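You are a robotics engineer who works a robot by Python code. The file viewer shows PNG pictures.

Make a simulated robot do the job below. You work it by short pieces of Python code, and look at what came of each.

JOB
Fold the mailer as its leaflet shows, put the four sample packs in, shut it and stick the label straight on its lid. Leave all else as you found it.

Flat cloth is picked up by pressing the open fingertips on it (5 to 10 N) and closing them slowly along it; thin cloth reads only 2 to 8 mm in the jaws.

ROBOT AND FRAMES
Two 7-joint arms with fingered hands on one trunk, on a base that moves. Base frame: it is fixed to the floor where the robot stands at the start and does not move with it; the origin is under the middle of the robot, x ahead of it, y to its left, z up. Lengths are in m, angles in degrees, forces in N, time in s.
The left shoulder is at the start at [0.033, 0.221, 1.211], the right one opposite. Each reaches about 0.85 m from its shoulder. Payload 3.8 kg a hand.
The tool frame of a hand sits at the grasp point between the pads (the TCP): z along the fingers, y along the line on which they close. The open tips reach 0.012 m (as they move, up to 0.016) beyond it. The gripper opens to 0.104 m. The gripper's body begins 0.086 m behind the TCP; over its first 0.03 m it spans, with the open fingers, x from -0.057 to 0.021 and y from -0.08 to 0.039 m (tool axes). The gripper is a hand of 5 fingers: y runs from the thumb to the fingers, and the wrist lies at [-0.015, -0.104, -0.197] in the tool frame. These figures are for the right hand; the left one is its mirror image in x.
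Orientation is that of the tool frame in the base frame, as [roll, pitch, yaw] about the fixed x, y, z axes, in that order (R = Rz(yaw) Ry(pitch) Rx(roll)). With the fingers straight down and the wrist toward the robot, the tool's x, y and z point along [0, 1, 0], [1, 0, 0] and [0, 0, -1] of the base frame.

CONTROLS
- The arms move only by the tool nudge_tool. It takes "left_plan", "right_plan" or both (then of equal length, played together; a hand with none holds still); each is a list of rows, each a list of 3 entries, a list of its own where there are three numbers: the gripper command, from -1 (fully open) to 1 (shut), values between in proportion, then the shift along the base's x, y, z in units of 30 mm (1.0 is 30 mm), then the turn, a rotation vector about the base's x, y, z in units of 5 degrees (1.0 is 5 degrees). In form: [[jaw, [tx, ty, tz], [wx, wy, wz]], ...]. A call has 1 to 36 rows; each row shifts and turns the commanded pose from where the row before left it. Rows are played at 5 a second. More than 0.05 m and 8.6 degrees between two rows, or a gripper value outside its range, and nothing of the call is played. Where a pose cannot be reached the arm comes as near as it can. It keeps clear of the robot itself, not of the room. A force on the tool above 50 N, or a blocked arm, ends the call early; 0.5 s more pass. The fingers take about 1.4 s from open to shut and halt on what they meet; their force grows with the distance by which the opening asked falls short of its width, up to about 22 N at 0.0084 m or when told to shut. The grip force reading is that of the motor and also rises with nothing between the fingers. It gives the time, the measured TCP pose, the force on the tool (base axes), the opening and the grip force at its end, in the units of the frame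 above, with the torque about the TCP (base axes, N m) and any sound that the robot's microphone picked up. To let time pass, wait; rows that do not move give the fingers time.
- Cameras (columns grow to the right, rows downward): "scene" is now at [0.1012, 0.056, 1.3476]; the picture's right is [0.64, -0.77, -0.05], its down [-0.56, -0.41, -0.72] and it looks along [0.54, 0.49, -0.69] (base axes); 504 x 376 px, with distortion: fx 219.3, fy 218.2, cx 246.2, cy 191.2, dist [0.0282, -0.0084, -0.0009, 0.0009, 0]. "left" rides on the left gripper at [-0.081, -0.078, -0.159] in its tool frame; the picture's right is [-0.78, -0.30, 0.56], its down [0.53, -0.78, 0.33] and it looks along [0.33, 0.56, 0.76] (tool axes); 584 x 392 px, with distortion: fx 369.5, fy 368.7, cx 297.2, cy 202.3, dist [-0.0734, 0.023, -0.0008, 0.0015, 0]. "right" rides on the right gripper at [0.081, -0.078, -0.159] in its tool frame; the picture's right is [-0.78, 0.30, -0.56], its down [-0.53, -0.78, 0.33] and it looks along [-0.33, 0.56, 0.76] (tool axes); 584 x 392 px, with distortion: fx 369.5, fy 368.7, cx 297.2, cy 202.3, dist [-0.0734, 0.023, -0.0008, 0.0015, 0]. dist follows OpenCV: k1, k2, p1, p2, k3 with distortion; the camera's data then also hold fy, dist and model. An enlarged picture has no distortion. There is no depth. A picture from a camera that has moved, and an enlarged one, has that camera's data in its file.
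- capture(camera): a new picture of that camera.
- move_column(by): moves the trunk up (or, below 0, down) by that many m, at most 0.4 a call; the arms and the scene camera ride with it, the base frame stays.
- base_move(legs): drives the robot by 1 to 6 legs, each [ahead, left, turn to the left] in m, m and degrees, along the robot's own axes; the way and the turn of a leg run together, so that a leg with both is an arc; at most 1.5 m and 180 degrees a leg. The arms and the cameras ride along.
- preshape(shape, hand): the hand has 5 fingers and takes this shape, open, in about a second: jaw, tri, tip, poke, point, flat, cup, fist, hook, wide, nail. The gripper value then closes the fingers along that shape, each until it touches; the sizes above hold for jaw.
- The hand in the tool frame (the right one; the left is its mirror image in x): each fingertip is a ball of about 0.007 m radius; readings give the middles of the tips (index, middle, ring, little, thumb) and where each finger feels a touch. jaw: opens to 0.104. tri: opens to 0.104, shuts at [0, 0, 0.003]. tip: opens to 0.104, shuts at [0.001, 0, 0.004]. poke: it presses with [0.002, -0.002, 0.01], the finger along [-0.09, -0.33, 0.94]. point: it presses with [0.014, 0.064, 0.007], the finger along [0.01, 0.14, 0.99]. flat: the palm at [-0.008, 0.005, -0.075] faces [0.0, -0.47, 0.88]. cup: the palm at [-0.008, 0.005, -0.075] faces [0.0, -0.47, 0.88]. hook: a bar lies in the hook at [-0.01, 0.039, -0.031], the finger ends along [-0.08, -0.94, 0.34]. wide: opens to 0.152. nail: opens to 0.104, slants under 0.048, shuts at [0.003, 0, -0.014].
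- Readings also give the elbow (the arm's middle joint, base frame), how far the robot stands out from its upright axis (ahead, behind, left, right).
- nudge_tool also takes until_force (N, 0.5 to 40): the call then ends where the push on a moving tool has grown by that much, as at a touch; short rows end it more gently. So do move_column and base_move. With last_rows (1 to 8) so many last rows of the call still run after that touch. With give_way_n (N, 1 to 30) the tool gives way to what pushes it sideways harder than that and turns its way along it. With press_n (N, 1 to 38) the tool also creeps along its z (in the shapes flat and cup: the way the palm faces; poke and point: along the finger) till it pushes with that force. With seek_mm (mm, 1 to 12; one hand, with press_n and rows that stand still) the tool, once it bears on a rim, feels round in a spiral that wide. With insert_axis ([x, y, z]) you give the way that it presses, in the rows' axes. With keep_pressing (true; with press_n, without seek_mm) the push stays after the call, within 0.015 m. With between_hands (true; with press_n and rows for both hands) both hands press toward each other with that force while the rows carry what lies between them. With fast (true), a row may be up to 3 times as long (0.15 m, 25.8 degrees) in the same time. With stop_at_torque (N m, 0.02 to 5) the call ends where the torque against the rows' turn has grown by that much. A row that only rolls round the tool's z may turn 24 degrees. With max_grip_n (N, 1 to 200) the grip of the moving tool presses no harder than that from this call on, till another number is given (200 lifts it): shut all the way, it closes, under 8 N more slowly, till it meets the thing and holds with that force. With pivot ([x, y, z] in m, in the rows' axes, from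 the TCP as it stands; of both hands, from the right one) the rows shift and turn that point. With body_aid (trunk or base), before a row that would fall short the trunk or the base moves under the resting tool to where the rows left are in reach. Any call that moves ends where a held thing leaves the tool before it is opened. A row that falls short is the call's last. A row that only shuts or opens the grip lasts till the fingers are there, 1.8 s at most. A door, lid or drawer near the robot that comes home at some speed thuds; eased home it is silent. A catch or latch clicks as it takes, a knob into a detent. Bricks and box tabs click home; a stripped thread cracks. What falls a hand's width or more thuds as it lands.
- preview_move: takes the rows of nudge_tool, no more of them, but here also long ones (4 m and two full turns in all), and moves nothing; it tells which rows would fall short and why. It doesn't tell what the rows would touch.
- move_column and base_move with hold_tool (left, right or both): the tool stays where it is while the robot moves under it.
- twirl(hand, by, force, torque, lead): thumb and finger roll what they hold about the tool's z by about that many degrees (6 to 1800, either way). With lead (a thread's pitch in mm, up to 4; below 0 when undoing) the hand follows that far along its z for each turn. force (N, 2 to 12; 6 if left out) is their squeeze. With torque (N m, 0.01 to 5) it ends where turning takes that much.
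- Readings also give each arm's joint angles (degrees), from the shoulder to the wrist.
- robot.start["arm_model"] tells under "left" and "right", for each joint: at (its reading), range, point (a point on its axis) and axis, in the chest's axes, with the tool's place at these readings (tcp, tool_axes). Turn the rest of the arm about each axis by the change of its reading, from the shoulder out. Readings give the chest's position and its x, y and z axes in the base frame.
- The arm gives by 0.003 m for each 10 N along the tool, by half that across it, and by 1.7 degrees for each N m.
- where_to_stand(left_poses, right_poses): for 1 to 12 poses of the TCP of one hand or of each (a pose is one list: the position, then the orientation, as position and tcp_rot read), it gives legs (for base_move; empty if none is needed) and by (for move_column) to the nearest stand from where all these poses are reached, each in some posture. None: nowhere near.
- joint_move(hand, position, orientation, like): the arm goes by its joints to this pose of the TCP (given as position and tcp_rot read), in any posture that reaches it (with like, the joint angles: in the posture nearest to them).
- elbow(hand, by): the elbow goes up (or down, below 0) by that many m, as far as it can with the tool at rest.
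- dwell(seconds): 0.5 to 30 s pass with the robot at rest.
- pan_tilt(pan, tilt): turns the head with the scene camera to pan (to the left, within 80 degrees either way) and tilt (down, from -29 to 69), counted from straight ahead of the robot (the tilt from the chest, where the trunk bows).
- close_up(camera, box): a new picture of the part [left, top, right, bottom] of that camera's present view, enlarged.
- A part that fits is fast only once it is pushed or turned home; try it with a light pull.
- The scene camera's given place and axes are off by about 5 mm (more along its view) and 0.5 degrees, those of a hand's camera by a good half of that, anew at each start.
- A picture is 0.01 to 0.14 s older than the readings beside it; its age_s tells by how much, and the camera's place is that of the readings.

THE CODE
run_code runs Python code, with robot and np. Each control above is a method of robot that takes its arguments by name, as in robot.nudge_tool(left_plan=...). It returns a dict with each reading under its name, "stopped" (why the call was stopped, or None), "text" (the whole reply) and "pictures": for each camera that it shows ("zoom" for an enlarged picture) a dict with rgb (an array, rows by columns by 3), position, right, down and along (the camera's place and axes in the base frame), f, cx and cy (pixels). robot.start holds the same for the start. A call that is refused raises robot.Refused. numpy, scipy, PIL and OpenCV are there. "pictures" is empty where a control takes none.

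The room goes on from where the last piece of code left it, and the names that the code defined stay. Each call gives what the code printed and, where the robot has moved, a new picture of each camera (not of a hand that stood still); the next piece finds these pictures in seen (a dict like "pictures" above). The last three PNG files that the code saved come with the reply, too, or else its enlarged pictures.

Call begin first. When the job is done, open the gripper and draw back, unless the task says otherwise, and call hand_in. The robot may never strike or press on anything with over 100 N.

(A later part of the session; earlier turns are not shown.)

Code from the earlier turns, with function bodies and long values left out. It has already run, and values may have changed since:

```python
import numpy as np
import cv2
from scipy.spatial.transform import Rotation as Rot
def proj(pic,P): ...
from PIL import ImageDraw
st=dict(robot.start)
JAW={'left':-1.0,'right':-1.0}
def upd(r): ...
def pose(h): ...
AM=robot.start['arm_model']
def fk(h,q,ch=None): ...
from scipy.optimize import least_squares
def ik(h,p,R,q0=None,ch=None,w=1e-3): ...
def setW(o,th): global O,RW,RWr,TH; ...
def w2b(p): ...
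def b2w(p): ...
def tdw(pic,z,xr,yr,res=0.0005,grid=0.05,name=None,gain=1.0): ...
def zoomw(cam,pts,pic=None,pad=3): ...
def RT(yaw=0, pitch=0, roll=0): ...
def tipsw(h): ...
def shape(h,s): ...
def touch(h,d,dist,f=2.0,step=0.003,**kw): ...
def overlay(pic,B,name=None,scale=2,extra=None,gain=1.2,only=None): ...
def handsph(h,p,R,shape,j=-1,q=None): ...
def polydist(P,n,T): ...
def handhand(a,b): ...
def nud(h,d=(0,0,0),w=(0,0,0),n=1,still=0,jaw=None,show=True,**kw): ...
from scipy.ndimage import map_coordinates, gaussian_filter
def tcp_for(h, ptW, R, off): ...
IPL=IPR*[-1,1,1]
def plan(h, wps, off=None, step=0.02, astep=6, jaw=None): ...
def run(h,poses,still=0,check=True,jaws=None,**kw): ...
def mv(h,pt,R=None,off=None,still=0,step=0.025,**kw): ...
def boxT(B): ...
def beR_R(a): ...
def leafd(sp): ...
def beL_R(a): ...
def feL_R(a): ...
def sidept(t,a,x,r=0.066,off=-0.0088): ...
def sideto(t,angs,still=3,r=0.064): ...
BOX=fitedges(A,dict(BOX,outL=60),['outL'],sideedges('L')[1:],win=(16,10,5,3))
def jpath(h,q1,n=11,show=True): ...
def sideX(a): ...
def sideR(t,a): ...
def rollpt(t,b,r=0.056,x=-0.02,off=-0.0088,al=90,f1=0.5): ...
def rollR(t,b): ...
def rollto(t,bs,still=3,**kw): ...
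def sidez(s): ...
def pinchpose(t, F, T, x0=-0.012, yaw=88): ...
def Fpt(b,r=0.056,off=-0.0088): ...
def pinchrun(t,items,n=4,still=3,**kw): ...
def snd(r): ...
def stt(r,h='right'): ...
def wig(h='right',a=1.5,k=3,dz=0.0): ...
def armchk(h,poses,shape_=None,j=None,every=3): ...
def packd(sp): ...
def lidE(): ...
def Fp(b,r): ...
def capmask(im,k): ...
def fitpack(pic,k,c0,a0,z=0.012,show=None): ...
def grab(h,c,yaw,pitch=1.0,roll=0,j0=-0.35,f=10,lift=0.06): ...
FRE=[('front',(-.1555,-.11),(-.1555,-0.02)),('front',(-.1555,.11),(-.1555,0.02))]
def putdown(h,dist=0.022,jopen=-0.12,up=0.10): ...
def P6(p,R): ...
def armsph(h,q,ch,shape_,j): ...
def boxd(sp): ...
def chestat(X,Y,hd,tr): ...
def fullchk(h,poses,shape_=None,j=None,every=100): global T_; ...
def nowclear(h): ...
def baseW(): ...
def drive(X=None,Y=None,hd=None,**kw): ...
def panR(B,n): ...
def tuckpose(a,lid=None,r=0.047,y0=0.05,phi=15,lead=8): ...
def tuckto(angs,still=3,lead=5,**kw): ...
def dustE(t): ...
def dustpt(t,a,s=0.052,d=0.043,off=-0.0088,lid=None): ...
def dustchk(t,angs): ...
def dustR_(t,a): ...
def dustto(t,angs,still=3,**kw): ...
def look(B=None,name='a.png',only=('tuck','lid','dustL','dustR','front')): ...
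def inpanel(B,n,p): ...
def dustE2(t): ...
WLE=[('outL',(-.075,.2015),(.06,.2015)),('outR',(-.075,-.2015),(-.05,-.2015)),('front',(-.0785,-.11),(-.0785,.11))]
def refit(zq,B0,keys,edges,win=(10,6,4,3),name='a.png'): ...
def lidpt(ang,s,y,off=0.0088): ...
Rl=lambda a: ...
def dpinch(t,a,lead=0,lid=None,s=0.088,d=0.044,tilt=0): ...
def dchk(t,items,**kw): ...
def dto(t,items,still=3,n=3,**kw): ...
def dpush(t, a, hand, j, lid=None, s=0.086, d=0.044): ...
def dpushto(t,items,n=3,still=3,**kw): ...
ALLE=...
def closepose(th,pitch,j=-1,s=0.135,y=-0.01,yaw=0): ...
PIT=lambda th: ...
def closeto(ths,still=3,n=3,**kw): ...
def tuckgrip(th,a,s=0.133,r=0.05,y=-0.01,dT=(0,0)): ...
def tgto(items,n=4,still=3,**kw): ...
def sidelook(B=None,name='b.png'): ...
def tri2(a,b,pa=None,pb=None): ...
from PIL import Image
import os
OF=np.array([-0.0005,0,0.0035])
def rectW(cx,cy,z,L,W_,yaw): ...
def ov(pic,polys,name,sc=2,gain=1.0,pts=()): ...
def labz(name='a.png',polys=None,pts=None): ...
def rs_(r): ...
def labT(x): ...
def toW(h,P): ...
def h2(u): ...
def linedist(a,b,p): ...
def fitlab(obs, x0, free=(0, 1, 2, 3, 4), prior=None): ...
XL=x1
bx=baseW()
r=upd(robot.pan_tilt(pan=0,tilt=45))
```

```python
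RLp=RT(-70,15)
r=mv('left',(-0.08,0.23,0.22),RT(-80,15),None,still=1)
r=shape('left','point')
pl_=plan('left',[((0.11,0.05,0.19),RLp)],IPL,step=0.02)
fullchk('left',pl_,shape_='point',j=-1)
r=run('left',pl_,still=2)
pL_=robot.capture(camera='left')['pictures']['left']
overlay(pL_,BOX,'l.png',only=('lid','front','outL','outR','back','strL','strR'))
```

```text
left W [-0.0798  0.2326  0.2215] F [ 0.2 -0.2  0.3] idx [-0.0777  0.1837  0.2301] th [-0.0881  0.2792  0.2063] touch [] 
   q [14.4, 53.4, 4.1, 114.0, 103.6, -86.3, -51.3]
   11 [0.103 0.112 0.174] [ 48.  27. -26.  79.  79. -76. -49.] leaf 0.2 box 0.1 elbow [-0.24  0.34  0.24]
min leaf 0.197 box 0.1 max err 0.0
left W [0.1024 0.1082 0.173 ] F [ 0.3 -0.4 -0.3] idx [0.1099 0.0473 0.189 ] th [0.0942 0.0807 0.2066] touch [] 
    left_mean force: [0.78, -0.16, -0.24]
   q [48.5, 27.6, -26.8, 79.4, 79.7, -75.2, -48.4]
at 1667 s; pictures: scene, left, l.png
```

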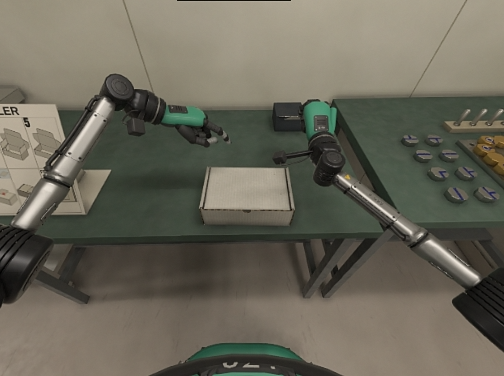

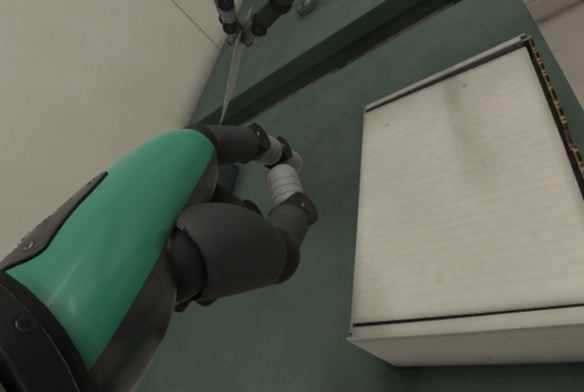

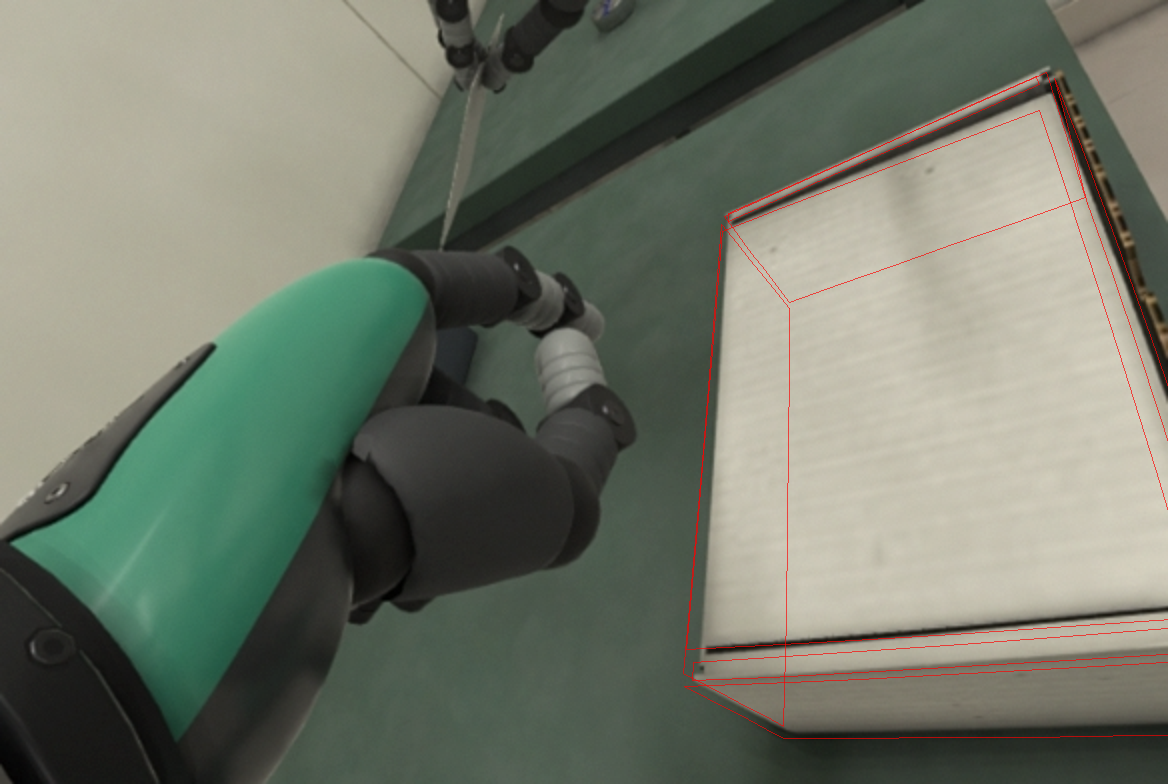

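```python
def hh(h,poses,sh,j):
    o='right' if h=='left' else 'left'; p,R=pose(o)
    so=handsph(o,b2w(p),R,'tip' if st[o+'_shape']=='tri' else st[o+'_shape'],JAW[o],st[o+'_joint angles'])
    return min(handhand(handsph(h,p_,R_,sh,j),so)[0] for p_,R_ in poses)
pl_=plan('left',[((0.10,-0.026,0.105),RLp),((0.0,-0.024,0.10),RLp)],IPL,step=0.02); print(hh('left',pl_,'point',-1))
LZ=[]
for X_ in (0.10,0.003):
    r=mv('left',(X_,-0.025,0.102),RLp,IPL,still=2,step=0.015)
    r=touch('left',(0,0,-1),0.03,f=1.5,step=0.0015)
    r=upd(robot.dwell(seconds=0.5)); print(tipsw('left')[0],np.array(r['left_mean force'])@RW,r.get('left_touch'),snd(r))
    LZ.append(tipsw('left')[0])
    r=nud('left',(0,0,0.015),n=2,show=False)
```

```text
75.7
left W [0.094  0.0382 0.0862] F [ 0.3  0.4 -0.7] idx [ 0.1014 -0.0227  0.1023] th [0.0857 0.0108 0.1198] touch [] 
    left_mean force: [-0.16, -0.2, -0.54]
   q [43.1, 19.8, -32.3, 75.0, 73.3, -64.8, -51.1]
touch stopped in row 14 (left hand): the force on the tool changed by as much as was asked; the commanded pose now lies on the row's line, as far along as the tool got W [0.0943 0.0357 0.0709] F [0.0181 0.4119 1.3   ] tips [ 0.1018 -0.0259  0.0874]
[ 0.1017 -0.0259  0.0874] [-0.0635  0.4883  0.56  ] [[-0.0133, 0.0612, 0.0064], None, None, None, None] []
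left W [-0.0042  0.0392  0.086 ] F [ 1.3 -0.2  0.5] idx [ 0.0037 -0.0224  0.1026] th [-0.0122  0.0117  0.1196] touch [] 
    left_mean force: [-0.38, 0.02, -0.32]
   q [27.3, 30.1, -30.8, 102.2, 69.2, -63.1, -38.8]
touch stopped in row 16 (left hand): the force on the tool changed by as much as was asked; the commanded pose now lies on the row's line, as far along as the tool got W [-0.0032  0.0392  0.0657] F [-0.0208  0.6321  2.    ] tips [ 0.005  -0.0222  0.0826]
[ 0.005  -0.0223  0.0826] [0.1287 0.6086 1.55  ] [[-0.0134, 0.0619, 0.0057], None, None, None, None] []
at 1680 s; pictures: scene, left
```

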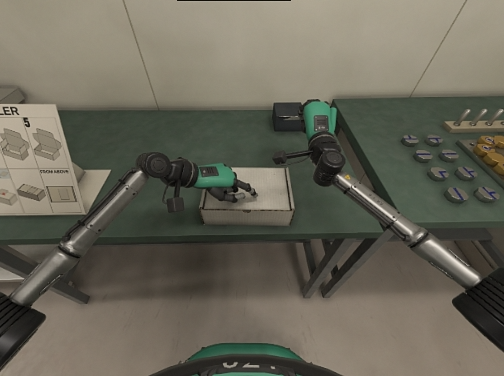

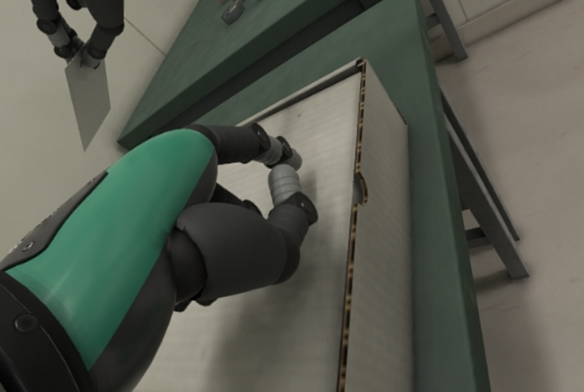

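```python
r=mv('left',(0.15,0.02,0.20),RLp,IPL,still=3,step=0.02)
pL_=robot.capture(camera='left')['pictures']['left']
zq=zoomw('scene',rectW(0.052,-0.004,0.08,0.19,0.28,-1.7))
tdw(pL_,0.080,(-0.05,0.15),(-0.15,0.15),res=0.00025,grid=0.05,name='a.png')
tdw(zq,0.080,(-0.05,0.15),(-0.15,0.15),res=0.00025,grid=0.05,name='b.png')
```

```text
left W [0.1415 0.0809 0.1848] F [-0.3 -0.7  0.2] idx [0.1495 0.0194 0.2015] th [0.1335 0.0534 0.2184] touch [] 
    left_mean force: [0.25, 0.32, -0.1]
   q [57.1, 20.3, -29.1, 66.1, 77.4, -75.1, -51.3]
at 1683 s; pictures: scene, left, a.png, b.png
```

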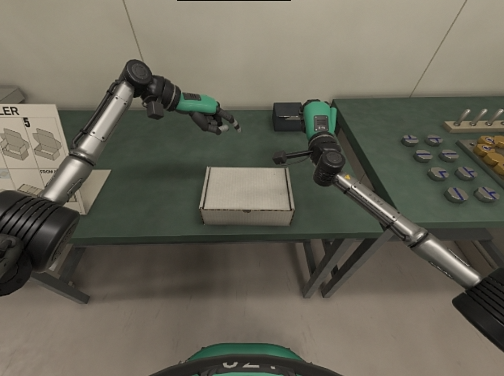

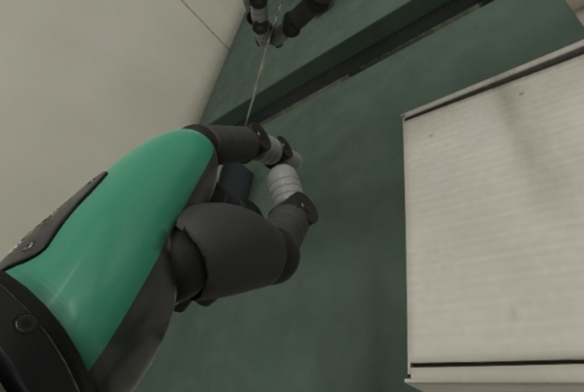

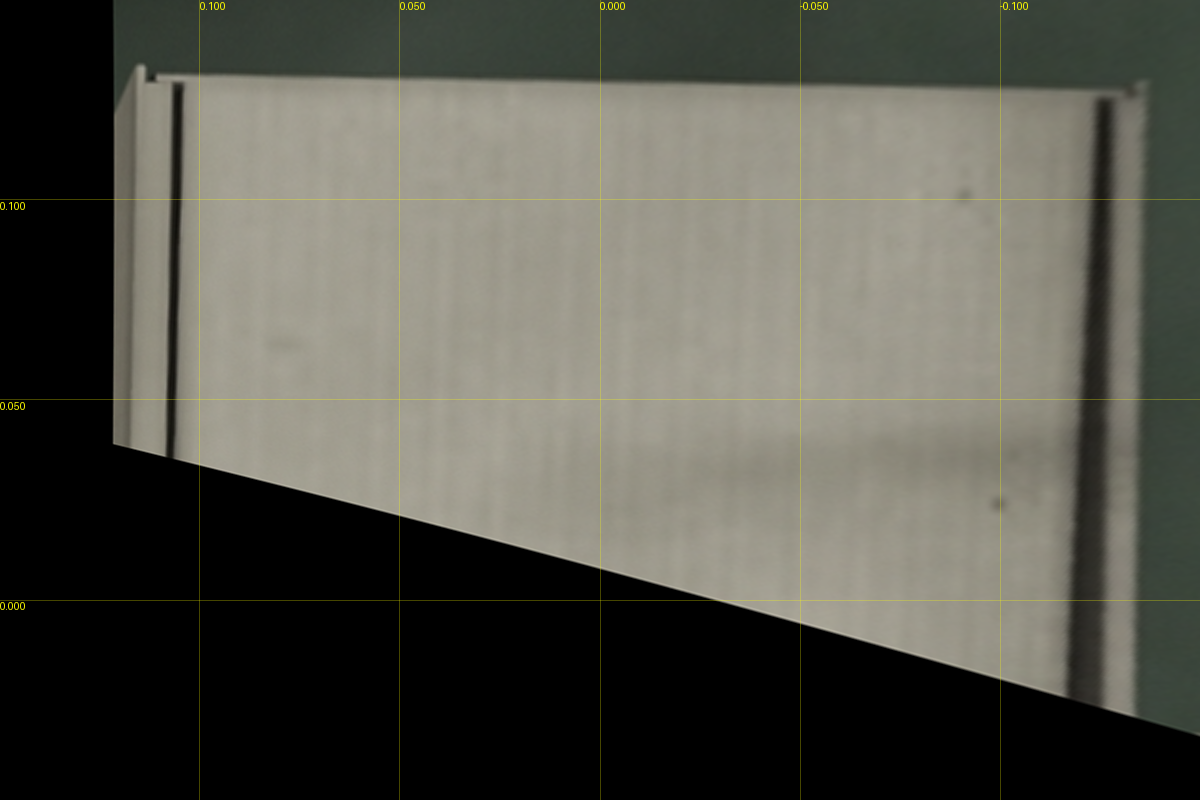

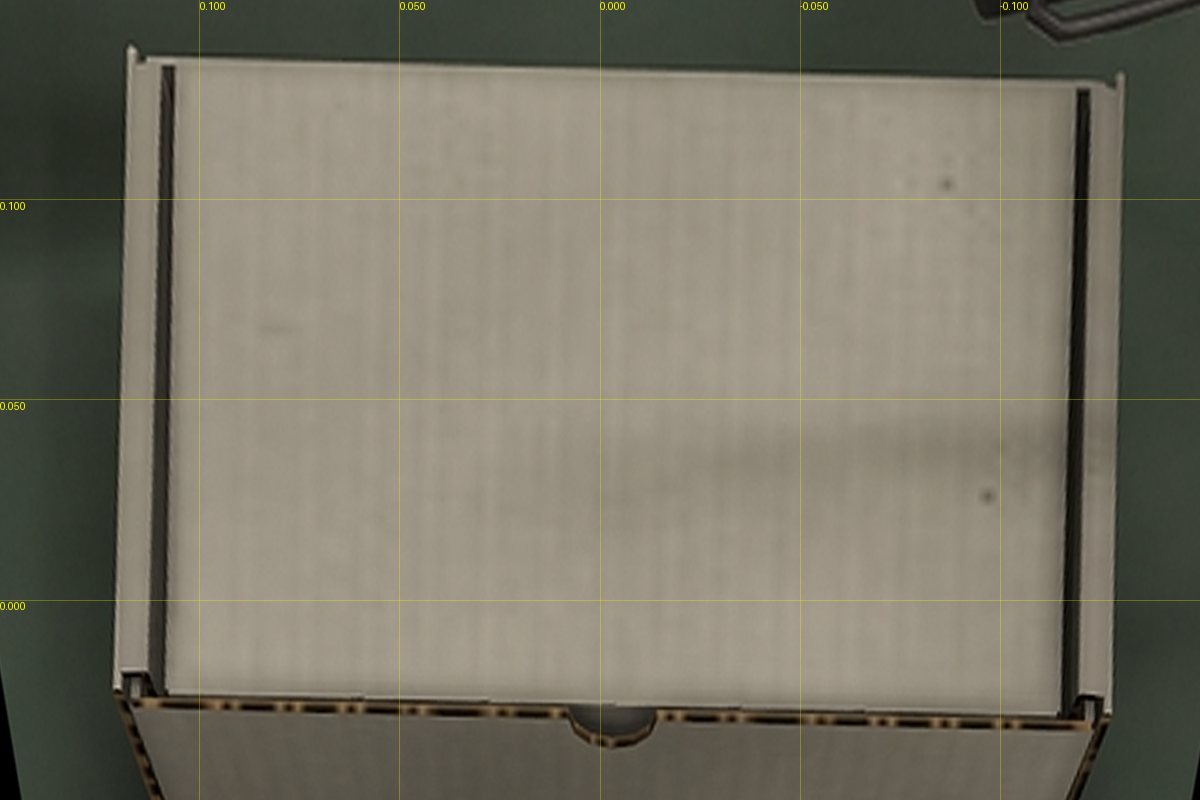

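```python
BOX.update(x=0.051,y=-0.0055,yaw=-1.2,lid=94)
TGT=np.array([0.0515,-0.0265]); TY=-1.2
def lidz(X): return 0.076+(X-0.005)*0.0515
def labpose(XL,incl,gap=0.0,dx=0,dy=0,dyaw=0,droll=0):
    # hand pose so that the label is inclined by incl (far end down) with its far edge over the target far edge
    Rl=Rot.from_euler('yxz',XL[2:5],degrees=True)
    R_=RT(TY+dyaw,90-incl)*Rot.from_euler('z',droll,degrees=True)*Rl.inv()
    C=labT(XL); far=(C[1]+C[2])/2
    a=np.radians(TY); f=TGT+XL[5]/2*np.array([np.cos(a),np.sin(a)])+[dx,dy]
    return tcp_for('right',(f[0],f[1],lidz(f[0])+gap),R_,far),R_
T_=boxT(BOX); q=st['right_joint angles']
for inc in (30,24,20,16,13,10,8):
    p_,R_=labpose(XL,inc); sp=handsph('right',p_,R_,'tip',1)
    d=np.min([polydist(sp[0],k,T_)-sp[1] for k in ('lid','front')],axis=0); i=d.argmin()
    q,e,_=ik('right',w2b(p_),R_,q0=q)
    print(inc,p_.round(4),'clear',round(d[i],4),(sp[2][i]*1000).round(),sp[1][i],np.round(q),round(e,1))
LAB=toW('right',labT(XL)); zC=labz(pts=LAB,polys=[LAB])
```

```text
30 [ 0.0197 -0.0245  0.1328] clear 0.034 [  6. -28. -47.] 0.013 [ 18.  25. -61. 106. -79. -63.  95.] 0.0
24 [ 0.0148 -0.0244  0.1232] clear 0.0195 [  6. -28. -47.] 0.013 [ 18.  24. -64. 101. -88. -66. 103.] 0.0
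20 [ 0.0121 -0.0244  0.1166] clear 0.0102 [  6. -28. -47.] 0.013 [ 19.  24. -66.  96. -93. -69. 109.] 0.0
16 [ 0.0099 -0.0243  0.1099] clear 0.0017 [  6. -28. -47.] 0.013 [ 20.  23. -68.  91. -98. -72. 114.] 0.0
13 [ 0.0085 -0.0243  0.1047] clear -0.0045 [  5. -24. -37.] 0.0095 [  21.   22.  -69.   87. -102.  -75.  117.] 0.0
10 [ 0.0074 -0.0243  0.0994] clear -0.0109 [  5. -24. -37.] 0.0095 [  21.   20.  -70.   83. -105.  -78.  120.] 0.0
8 [ 0.0069 -0.0243  0.0959] clear -0.0109 [  5. -24. -37.] 0.0095 [  22.   19.  -71.   80. -106.  -80.  123.] 0.0
at 1683 s; pictures: a.png
```

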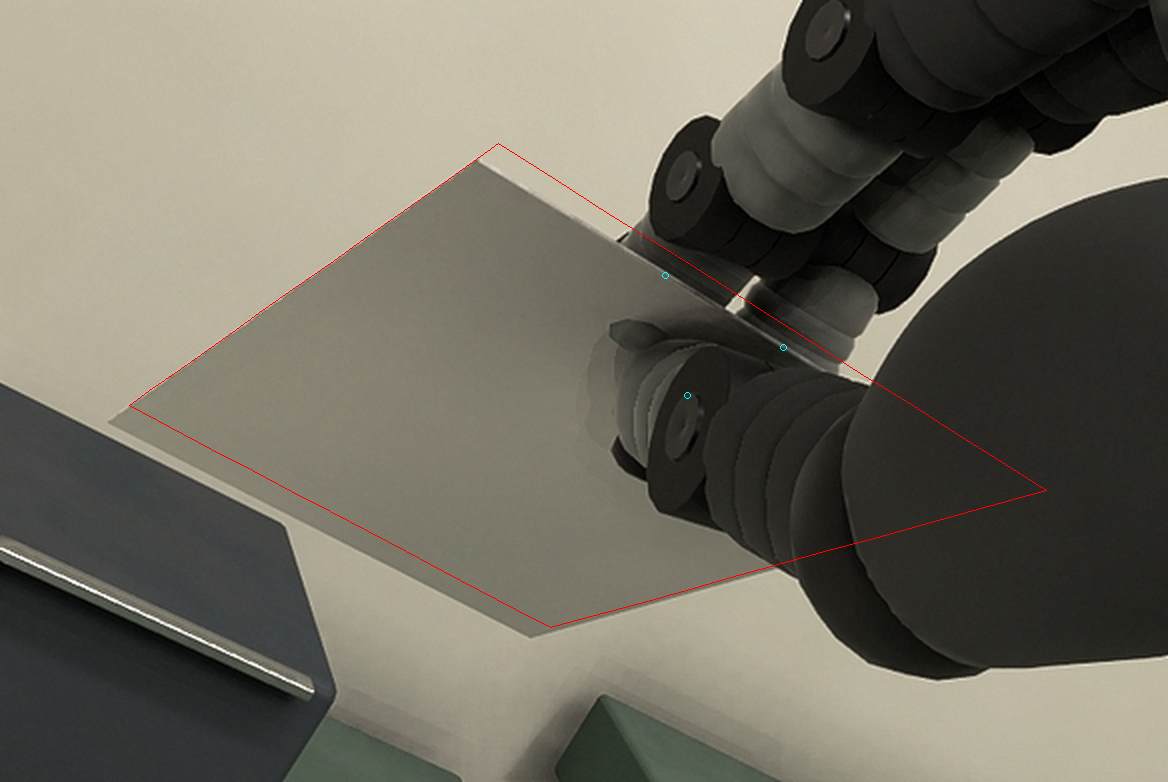

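```python
OB2=(zC,pose('right'),{0:(478,160),1:(108,422),2:(531,638)},[(2,3,(776,570)),(0,3,(838,371))])
x1=fitlab([OB2],XL)
def labauto(x0,cam='right',free=(0,1,2,3,4),name='a.png',h='right'):
    # automatic edge fit of the label against the ground, right camera
    x=np.array(x0,float); P=pose(h); z=zoomw(cam,toW(h,labT(x)),pad=14); g=gaussian_filter(z['rgb'].astype(float),(1,1,0))
    segs=[(0,1,0.05,0.95),(1,2,0.05,0.95),(2,3,0.03,0.5),(0,3,0.03,0.3)]
    for w in (14,7,3):
        uv=proj(z,P[0]+P[1].apply(labT(x))); es=[]
        for i,j,a,b in segs:
            t=(uv[j]-uv[i]); n=np.array([-t[1],t[0]])/np.linalg.norm(t)
            for s in np.linspace(a,b,10):
                ss=np.arange(-w,w+.01,.25); S=uv[i]+t*s+ss[:,None]*n
                pf=np.stack([map_coordinates(g[...,c],[S[:,1],S[:,0]],order=1,mode='nearest') for c in range(3)],1)
                gr=np.abs(np.gradient(pf,axis=0)).sum(1)*np.exp(-0.5*(ss/w)**2); k=gr.argmax()
                if gr[k]>2: es.append((i,j,S[k]))
        fr=list(free); sc=np.array([.001,.001,1,1,1,.001,.001])[fr]
        def f(y):
            xx=x.copy(); xx[fr]=y*sc; u=proj(z,P[0]+P[1].apply(labT(xx))); return np.array([linedist(u[i],u[j],p) for i,j,p in es])
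        s=least_squares(f,x[fr]/sc,loss='cauchy',f_scale=0.6); x[fr]=s.x*sc
    print('label',np.round(x,4),'n',len(es),'med',np.median(abs(s.fun)).round(2)); ov(z,[toW(h,labT(x))],name,gain=1.4); return x
x2=labauto(x1)
```

```text
fit [-0.0011 -0.0102  0.344   5.0119 -0.5197  0.113   0.076 ] res mm [ 0.29 -0.35  0.11  0.26  0.1   0.04 -0.57  0.53]
label [-0.0012 -0.009   0.3323  4.7708  0.0087  0.113   0.076 ] n 40 med 0.25
at 1683 s; pictures: a.png
```

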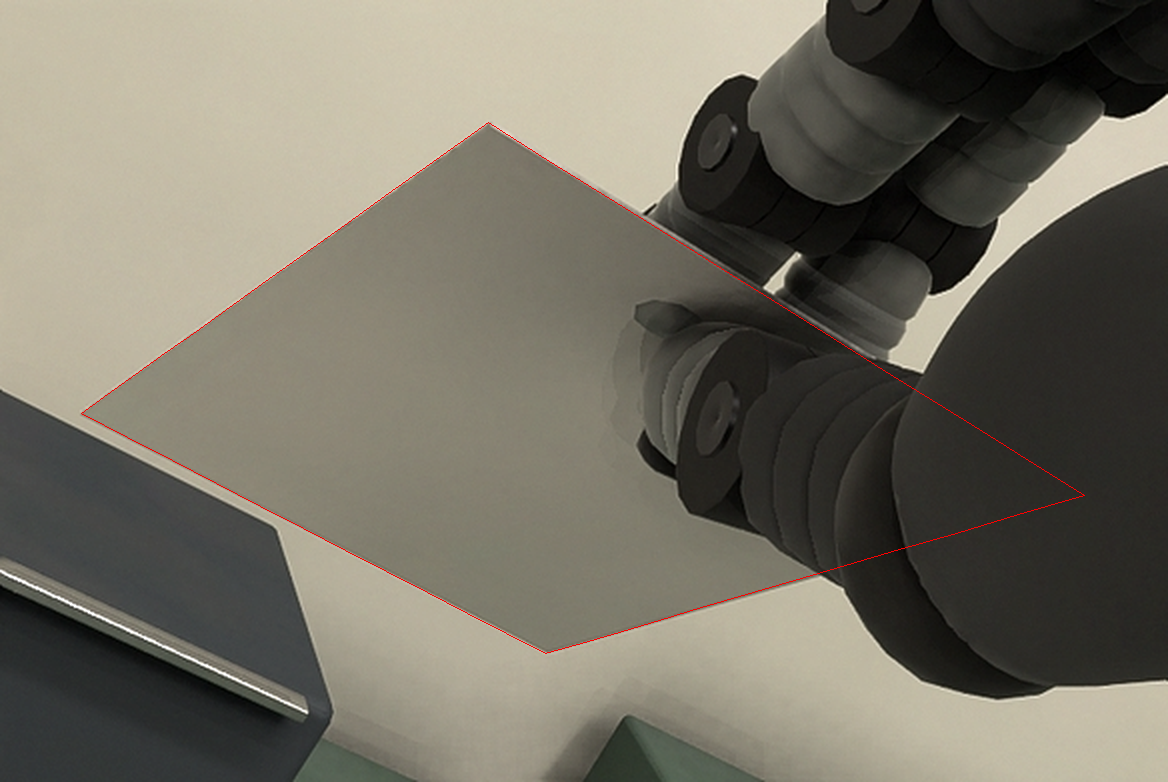

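```python
fs=sorted([f for f in os.listdir('pics') if f.endswith('_right.png')],key=lambda s:int(s.split('_')[0]))[-8:]
print(fs)
now_=robot.capture(camera='right')['pictures']['right']['rgb']
ims=[np.array(Image.open('pics/'+f))[...,:3] for f in fs[-5:]]+[now_]
sheet_=np.vstack([np.hstack([cv2.resize(im[215:340,155:330],None,fx=3,fy=3,interpolation=cv2.INTER_CUBIC) for im in ims[k:k+3]]) for k in (0,3)])
I=Image.fromarray(sheet_); D=ImageDraw.Draw(I)
for a in range(3):
    for b in range(2):
        for u,v in [(244,229),(169,281),(255,327)]:
            x,y=a*525+(u-155+.5)*3,b*375+(v-215+.5)*3; D.ellipse([x-2,y-2,x+2,y+2],outline=(255,0,0))
I.save('a.png')
import json
for f in fs[-5:]:
    print(f,{k:v for k,v in json.load(open('pics/'+f[:-3]+'json')).items() if k in('time','t','age_s')})
```

```text
['1516_right.png', '1518_right.png', '1523_right.png', '1530_right.png', '1541_right.png', '1547_right.png', '1548_right.png', '1550_right.png']
1530_right.png {'age_s': 0.031}
1541_right.png {'age_s': 0.028}
1547_right.png {'age_s': 0.033}
1548_right.png {'age_s': 0.033}
1550_right.png {'age_s': 0.033}
at 1683 s; pictures: a.png
```

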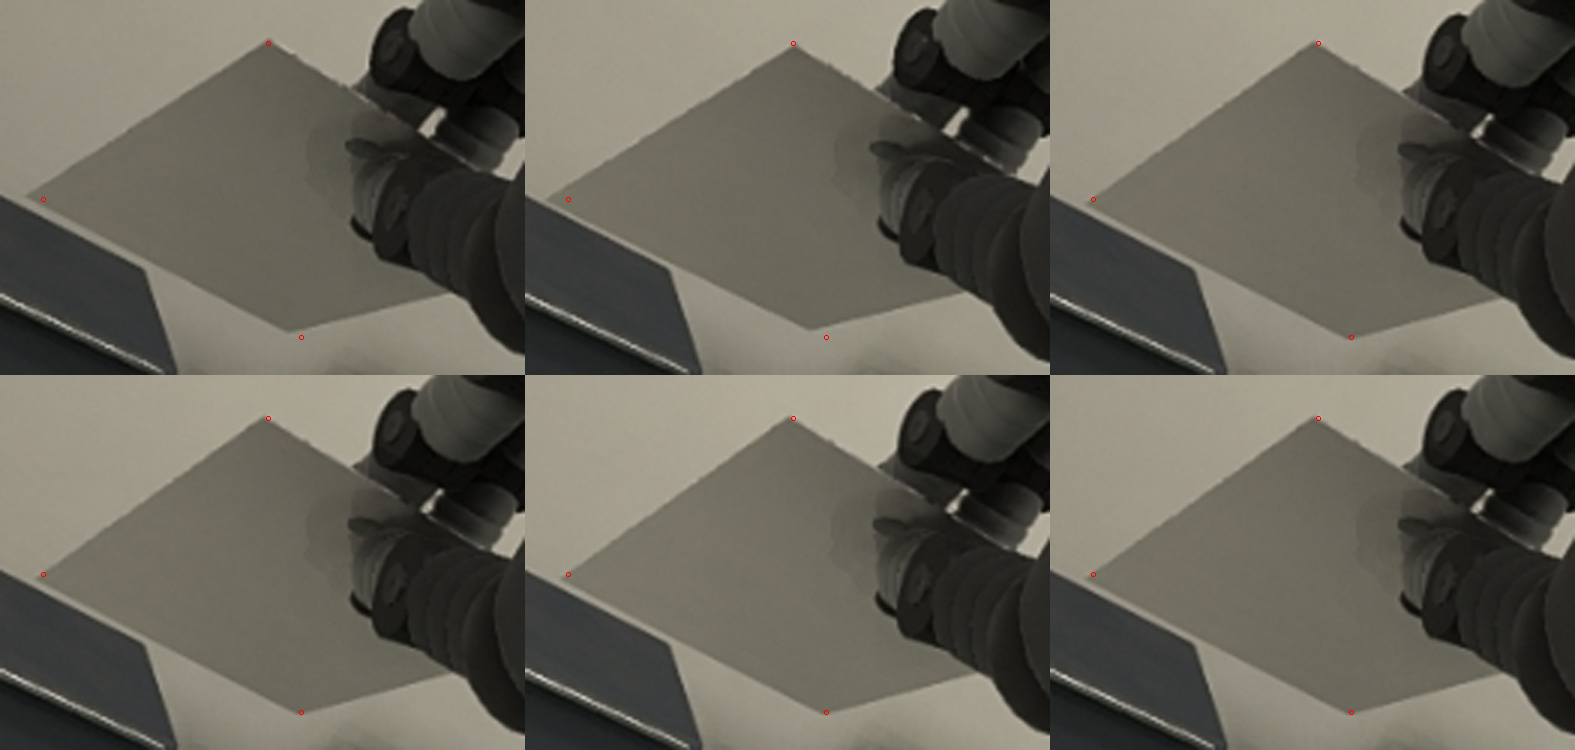

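```python
XL=x2.copy()
p1_,R1_=labpose(XL,22,gap=0.045); p2_,R2_=labpose(XL,20,gap=0.010)
pr_=plan('right',[(p1_,R1_),(p2_,R2_)],None,step=0.02)
print(hh('right',pr_,'tip',1)); fullchk('right',pr_,shape_='tip')
print('lowest label z',min(b2w(w2b(p)+R.apply(labT(XL)))[:,2].min() for p,R in pr_[:-2]))
r=run('right',pr_,still=2); rs_(r)
XL=labauto(XL,name='b.png')
pL_=robot.capture(camera='left')['pictures']['left']
LAB=toW('right',labT(XL)); print(LAB)
TR=rectW(TGT[0],TGT[1],0,XL[5],XL[6],TY); TR[:,2]=lidz(TR[:,0]); print(TR)
ov(pL_,[LAB,TR],'l.png')
```

```text
95.4
   13 [ 0.008 -0.024  0.128] [ 16.  23. -63.  98. -96. -67. 108.] leaf 0.425 box 0.022 elbow [-0.38 -0.31  0.15]
min leaf 0.425 box 0.022 max err 0.0
lowest label z 0.12630386184374098
right W [ 0.0062 -0.0239  0.128 ] F [ 0.3 -0.2 -0.5] idx [ 0.011  -0.0157  0.1321] th [ 0.0073 -0.0238  0.1214] touch [[0.0098, -0.0156, 0.1256], [0.0088, -0.0326, 0.1267], None, None, [0.0092, -0.0242, 0.1265]] 
    right_mean force: [0.16, -0.01, -0.64]
   q [15.2, 22.6, -62.4, 98.6, -96.6, -66.6, 107.2]
  stop None pinch [ 0.0096 -0.0245  0.1271] F [ 0.15 -0.06 -0.64] open 0.0 grip 6.4 []
   tips [[0.0083, 0.0052, 0.0033], [-0.0088, 0.0051, 0.0028], [0.0001, -0.0061, 0.0028]] touch [[0.0084, -0.0014, 0.0039], [-0.0086, -0.0005, 0.003], None, None, [-0.0002, -0.0006, 0.0033]]
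label [-0.0008 -0.0148  0.3255  4.2262 -1.8881  0.113   0.076 ] n 40 med 0.14
[[-0.0044  0.0136  0.1304]
 [ 0.1019  0.011   0.0923]
 [ 0.1009 -0.065   0.0947]
 [-0.0054 -0.0624  0.1328]]
[[-0.0042  0.0127  0.0755]
 [ 0.1088  0.0103  0.0813]
 [ 0.1072 -0.0657  0.0813]
 [-0.0058 -0.0633  0.0754]]
at 1686 s; pictures: scene, right, b.png, l.png
```

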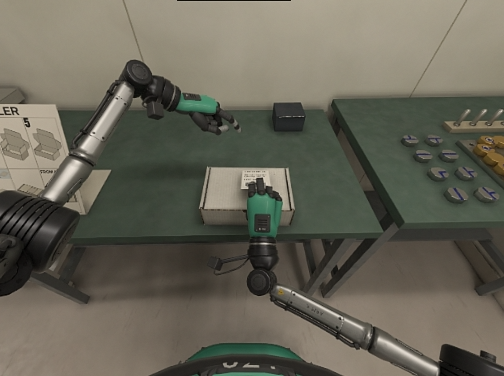

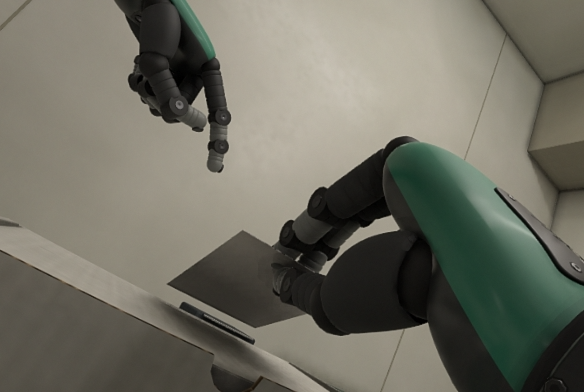

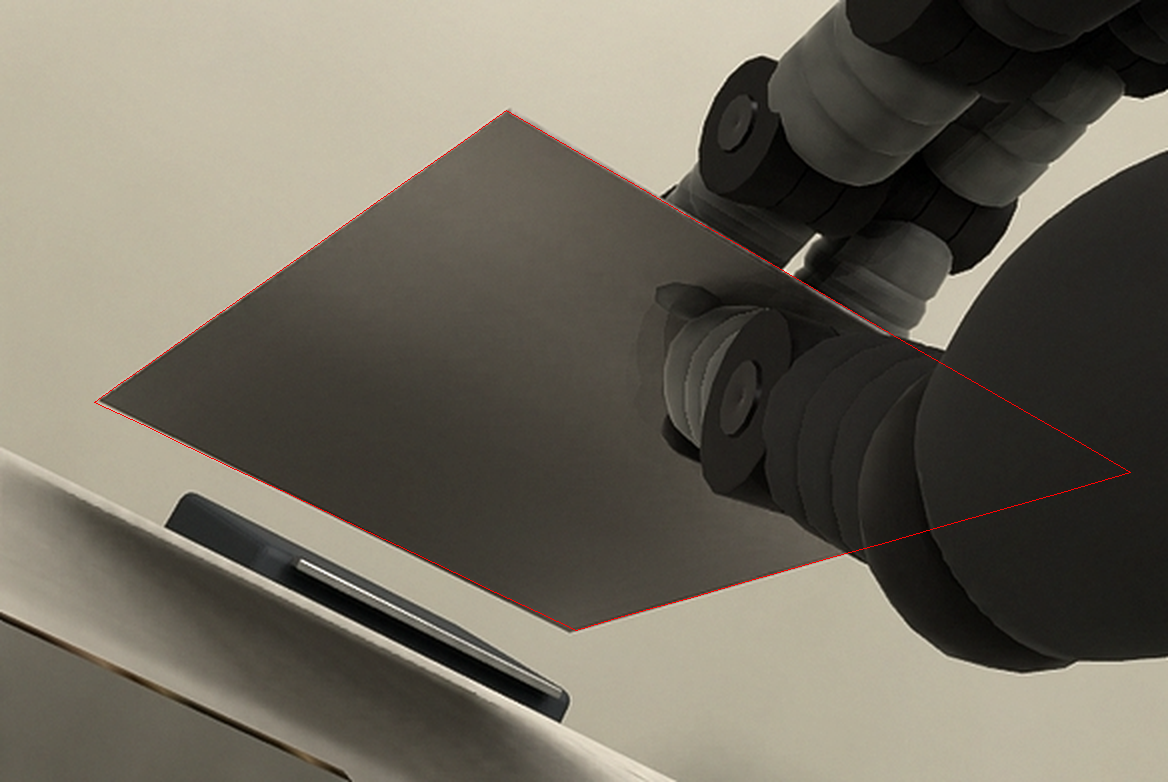

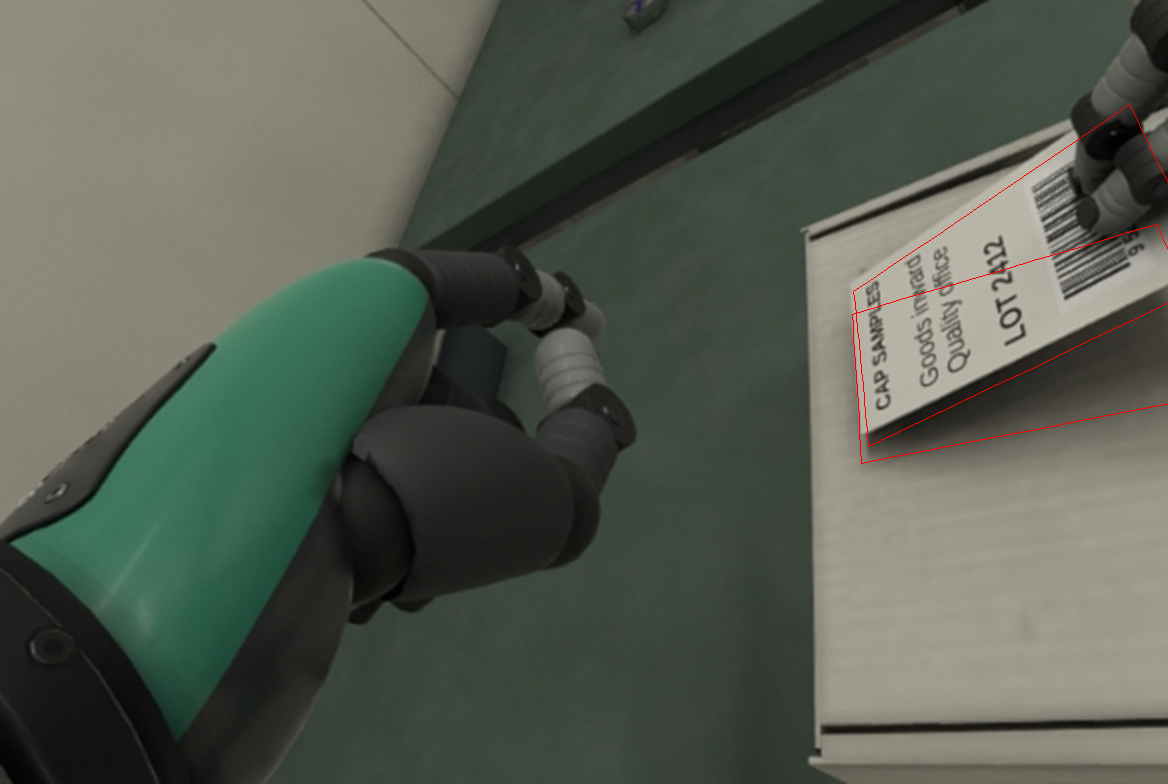

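```python
zq=zoomw('scene',rectW(0.052,-0.004,0.09,0.19,0.28,-1.7))
BR_=rectW(0.051,-0.0055,0.082,0.163,0.253,-1.2)
ov(zq,[LAB,BR_],'a.png')
zl=zoomw('left',np.vstack([LAB[1:3],BR_[1:3],LAB[[0]]]),pad=10)
tdw(zl,0.0935,(0.03,0.15),(-0.15,0.13),res=0.0002,grid=0.02,name='b.png')
tdw(zq,0.0935,(0.03,0.15),(-0.15,0.13),res=0.0002,grid=0.02,name='c.png')
```

```text
at 1686 s; pictures: a.png, b.png, c.png
```

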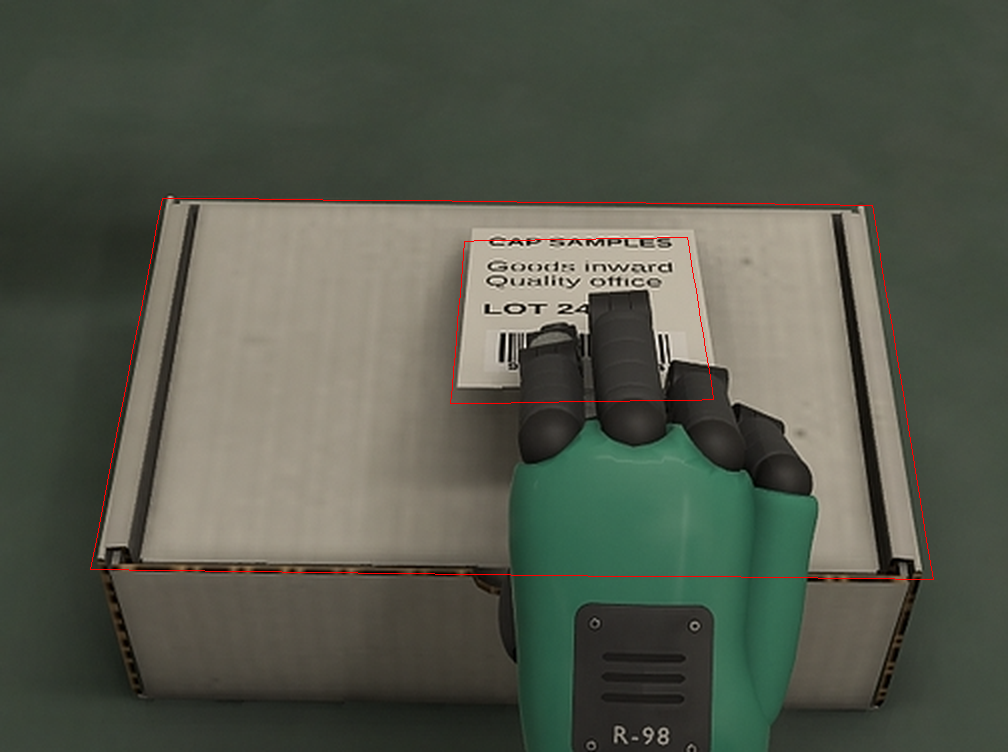

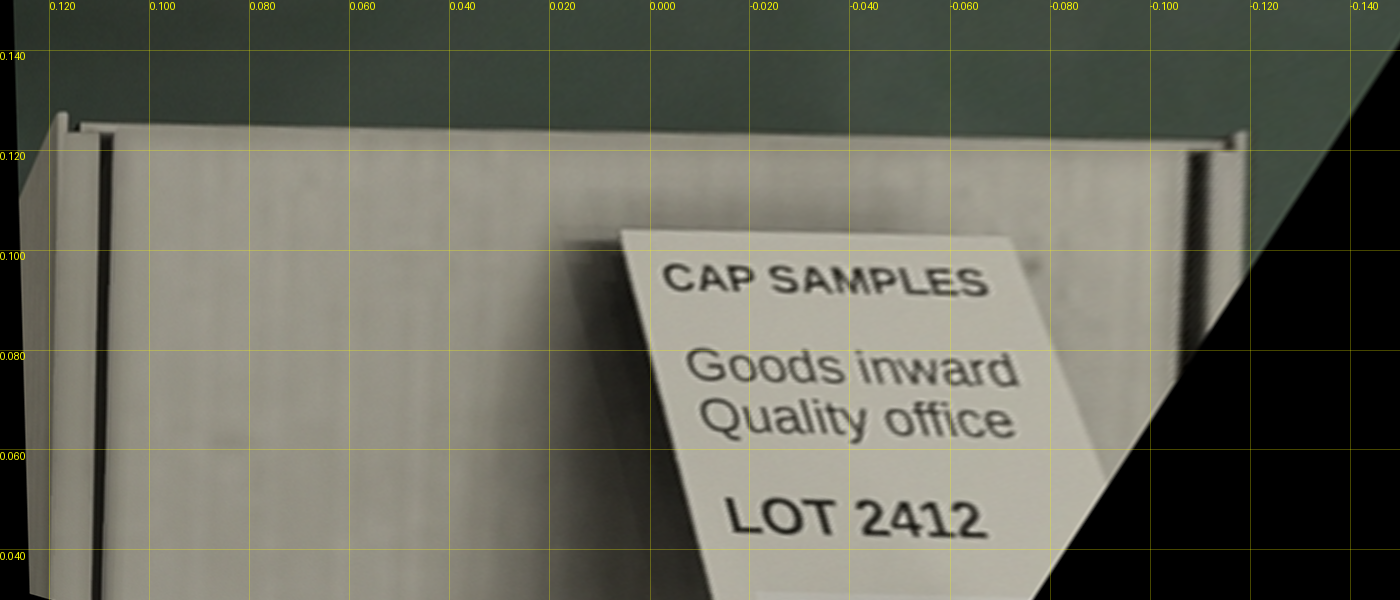

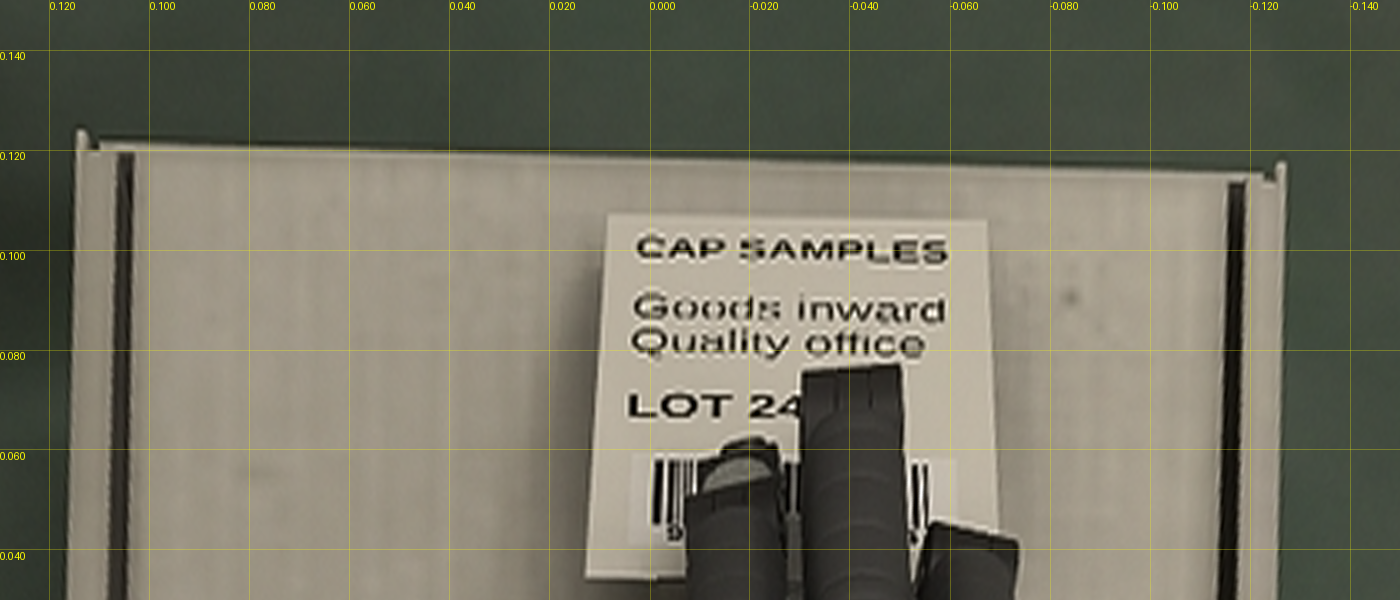

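```python
pl_=plan('left',[((0.099,-0.026,0.125),RLp)],IPL,step=0.02); print(hh('left',pl_,'point',-1))
r=run('left',pl_,still=1)
r=nud('right',(0.003,0.002,-0.008),n=4,still=2,show=False); rs_(r)
XL=labauto(XL,name='b.png'); LAB=toW('right',labT(XL)); print(LAB)
pL_=robot.capture(camera='left')['pictures']['left']; ov(pL_,[TR],'l.png')
```

```text
60.2
left W [0.0932 0.0357 0.1065] F [ 1.1 -0.8 -0.1] idx [ 0.101  -0.0259  0.123 ] th [0.0849 0.0081 0.1399] touch [] 
   q [43.7, 20.3, -31.9, 77.7, 72.4, -66.3, -48.3]
  stop None pinch [ 0.0132 -0.0245  0.119 ] F [-0.16  0.23 -0.43] open 0.0 grip 6.5 []
   tips [[0.0083, 0.0052, 0.0033], [-0.0088, 0.0051, 0.0028], [0.0001, -0.0061, 0.0028]] touch [[0.0087, -0.001, 0.0039], [-0.0093, 0.0003, 0.0031], None, None, [-0.0005, -0.0009, 0.0031]]
label [-0.0012 -0.0149  0.28    4.2549 -1.5143  0.113   0.076 ] n 40 med 0.18
[[-0.0008  0.0132  0.1226]
 [ 0.1055  0.0103  0.0842]
 [ 0.1042 -0.0657  0.0862]
 [-0.0021 -0.0628  0.1246]]
at 1689 s; pictures: scene, right, left, b.png, l.png
```

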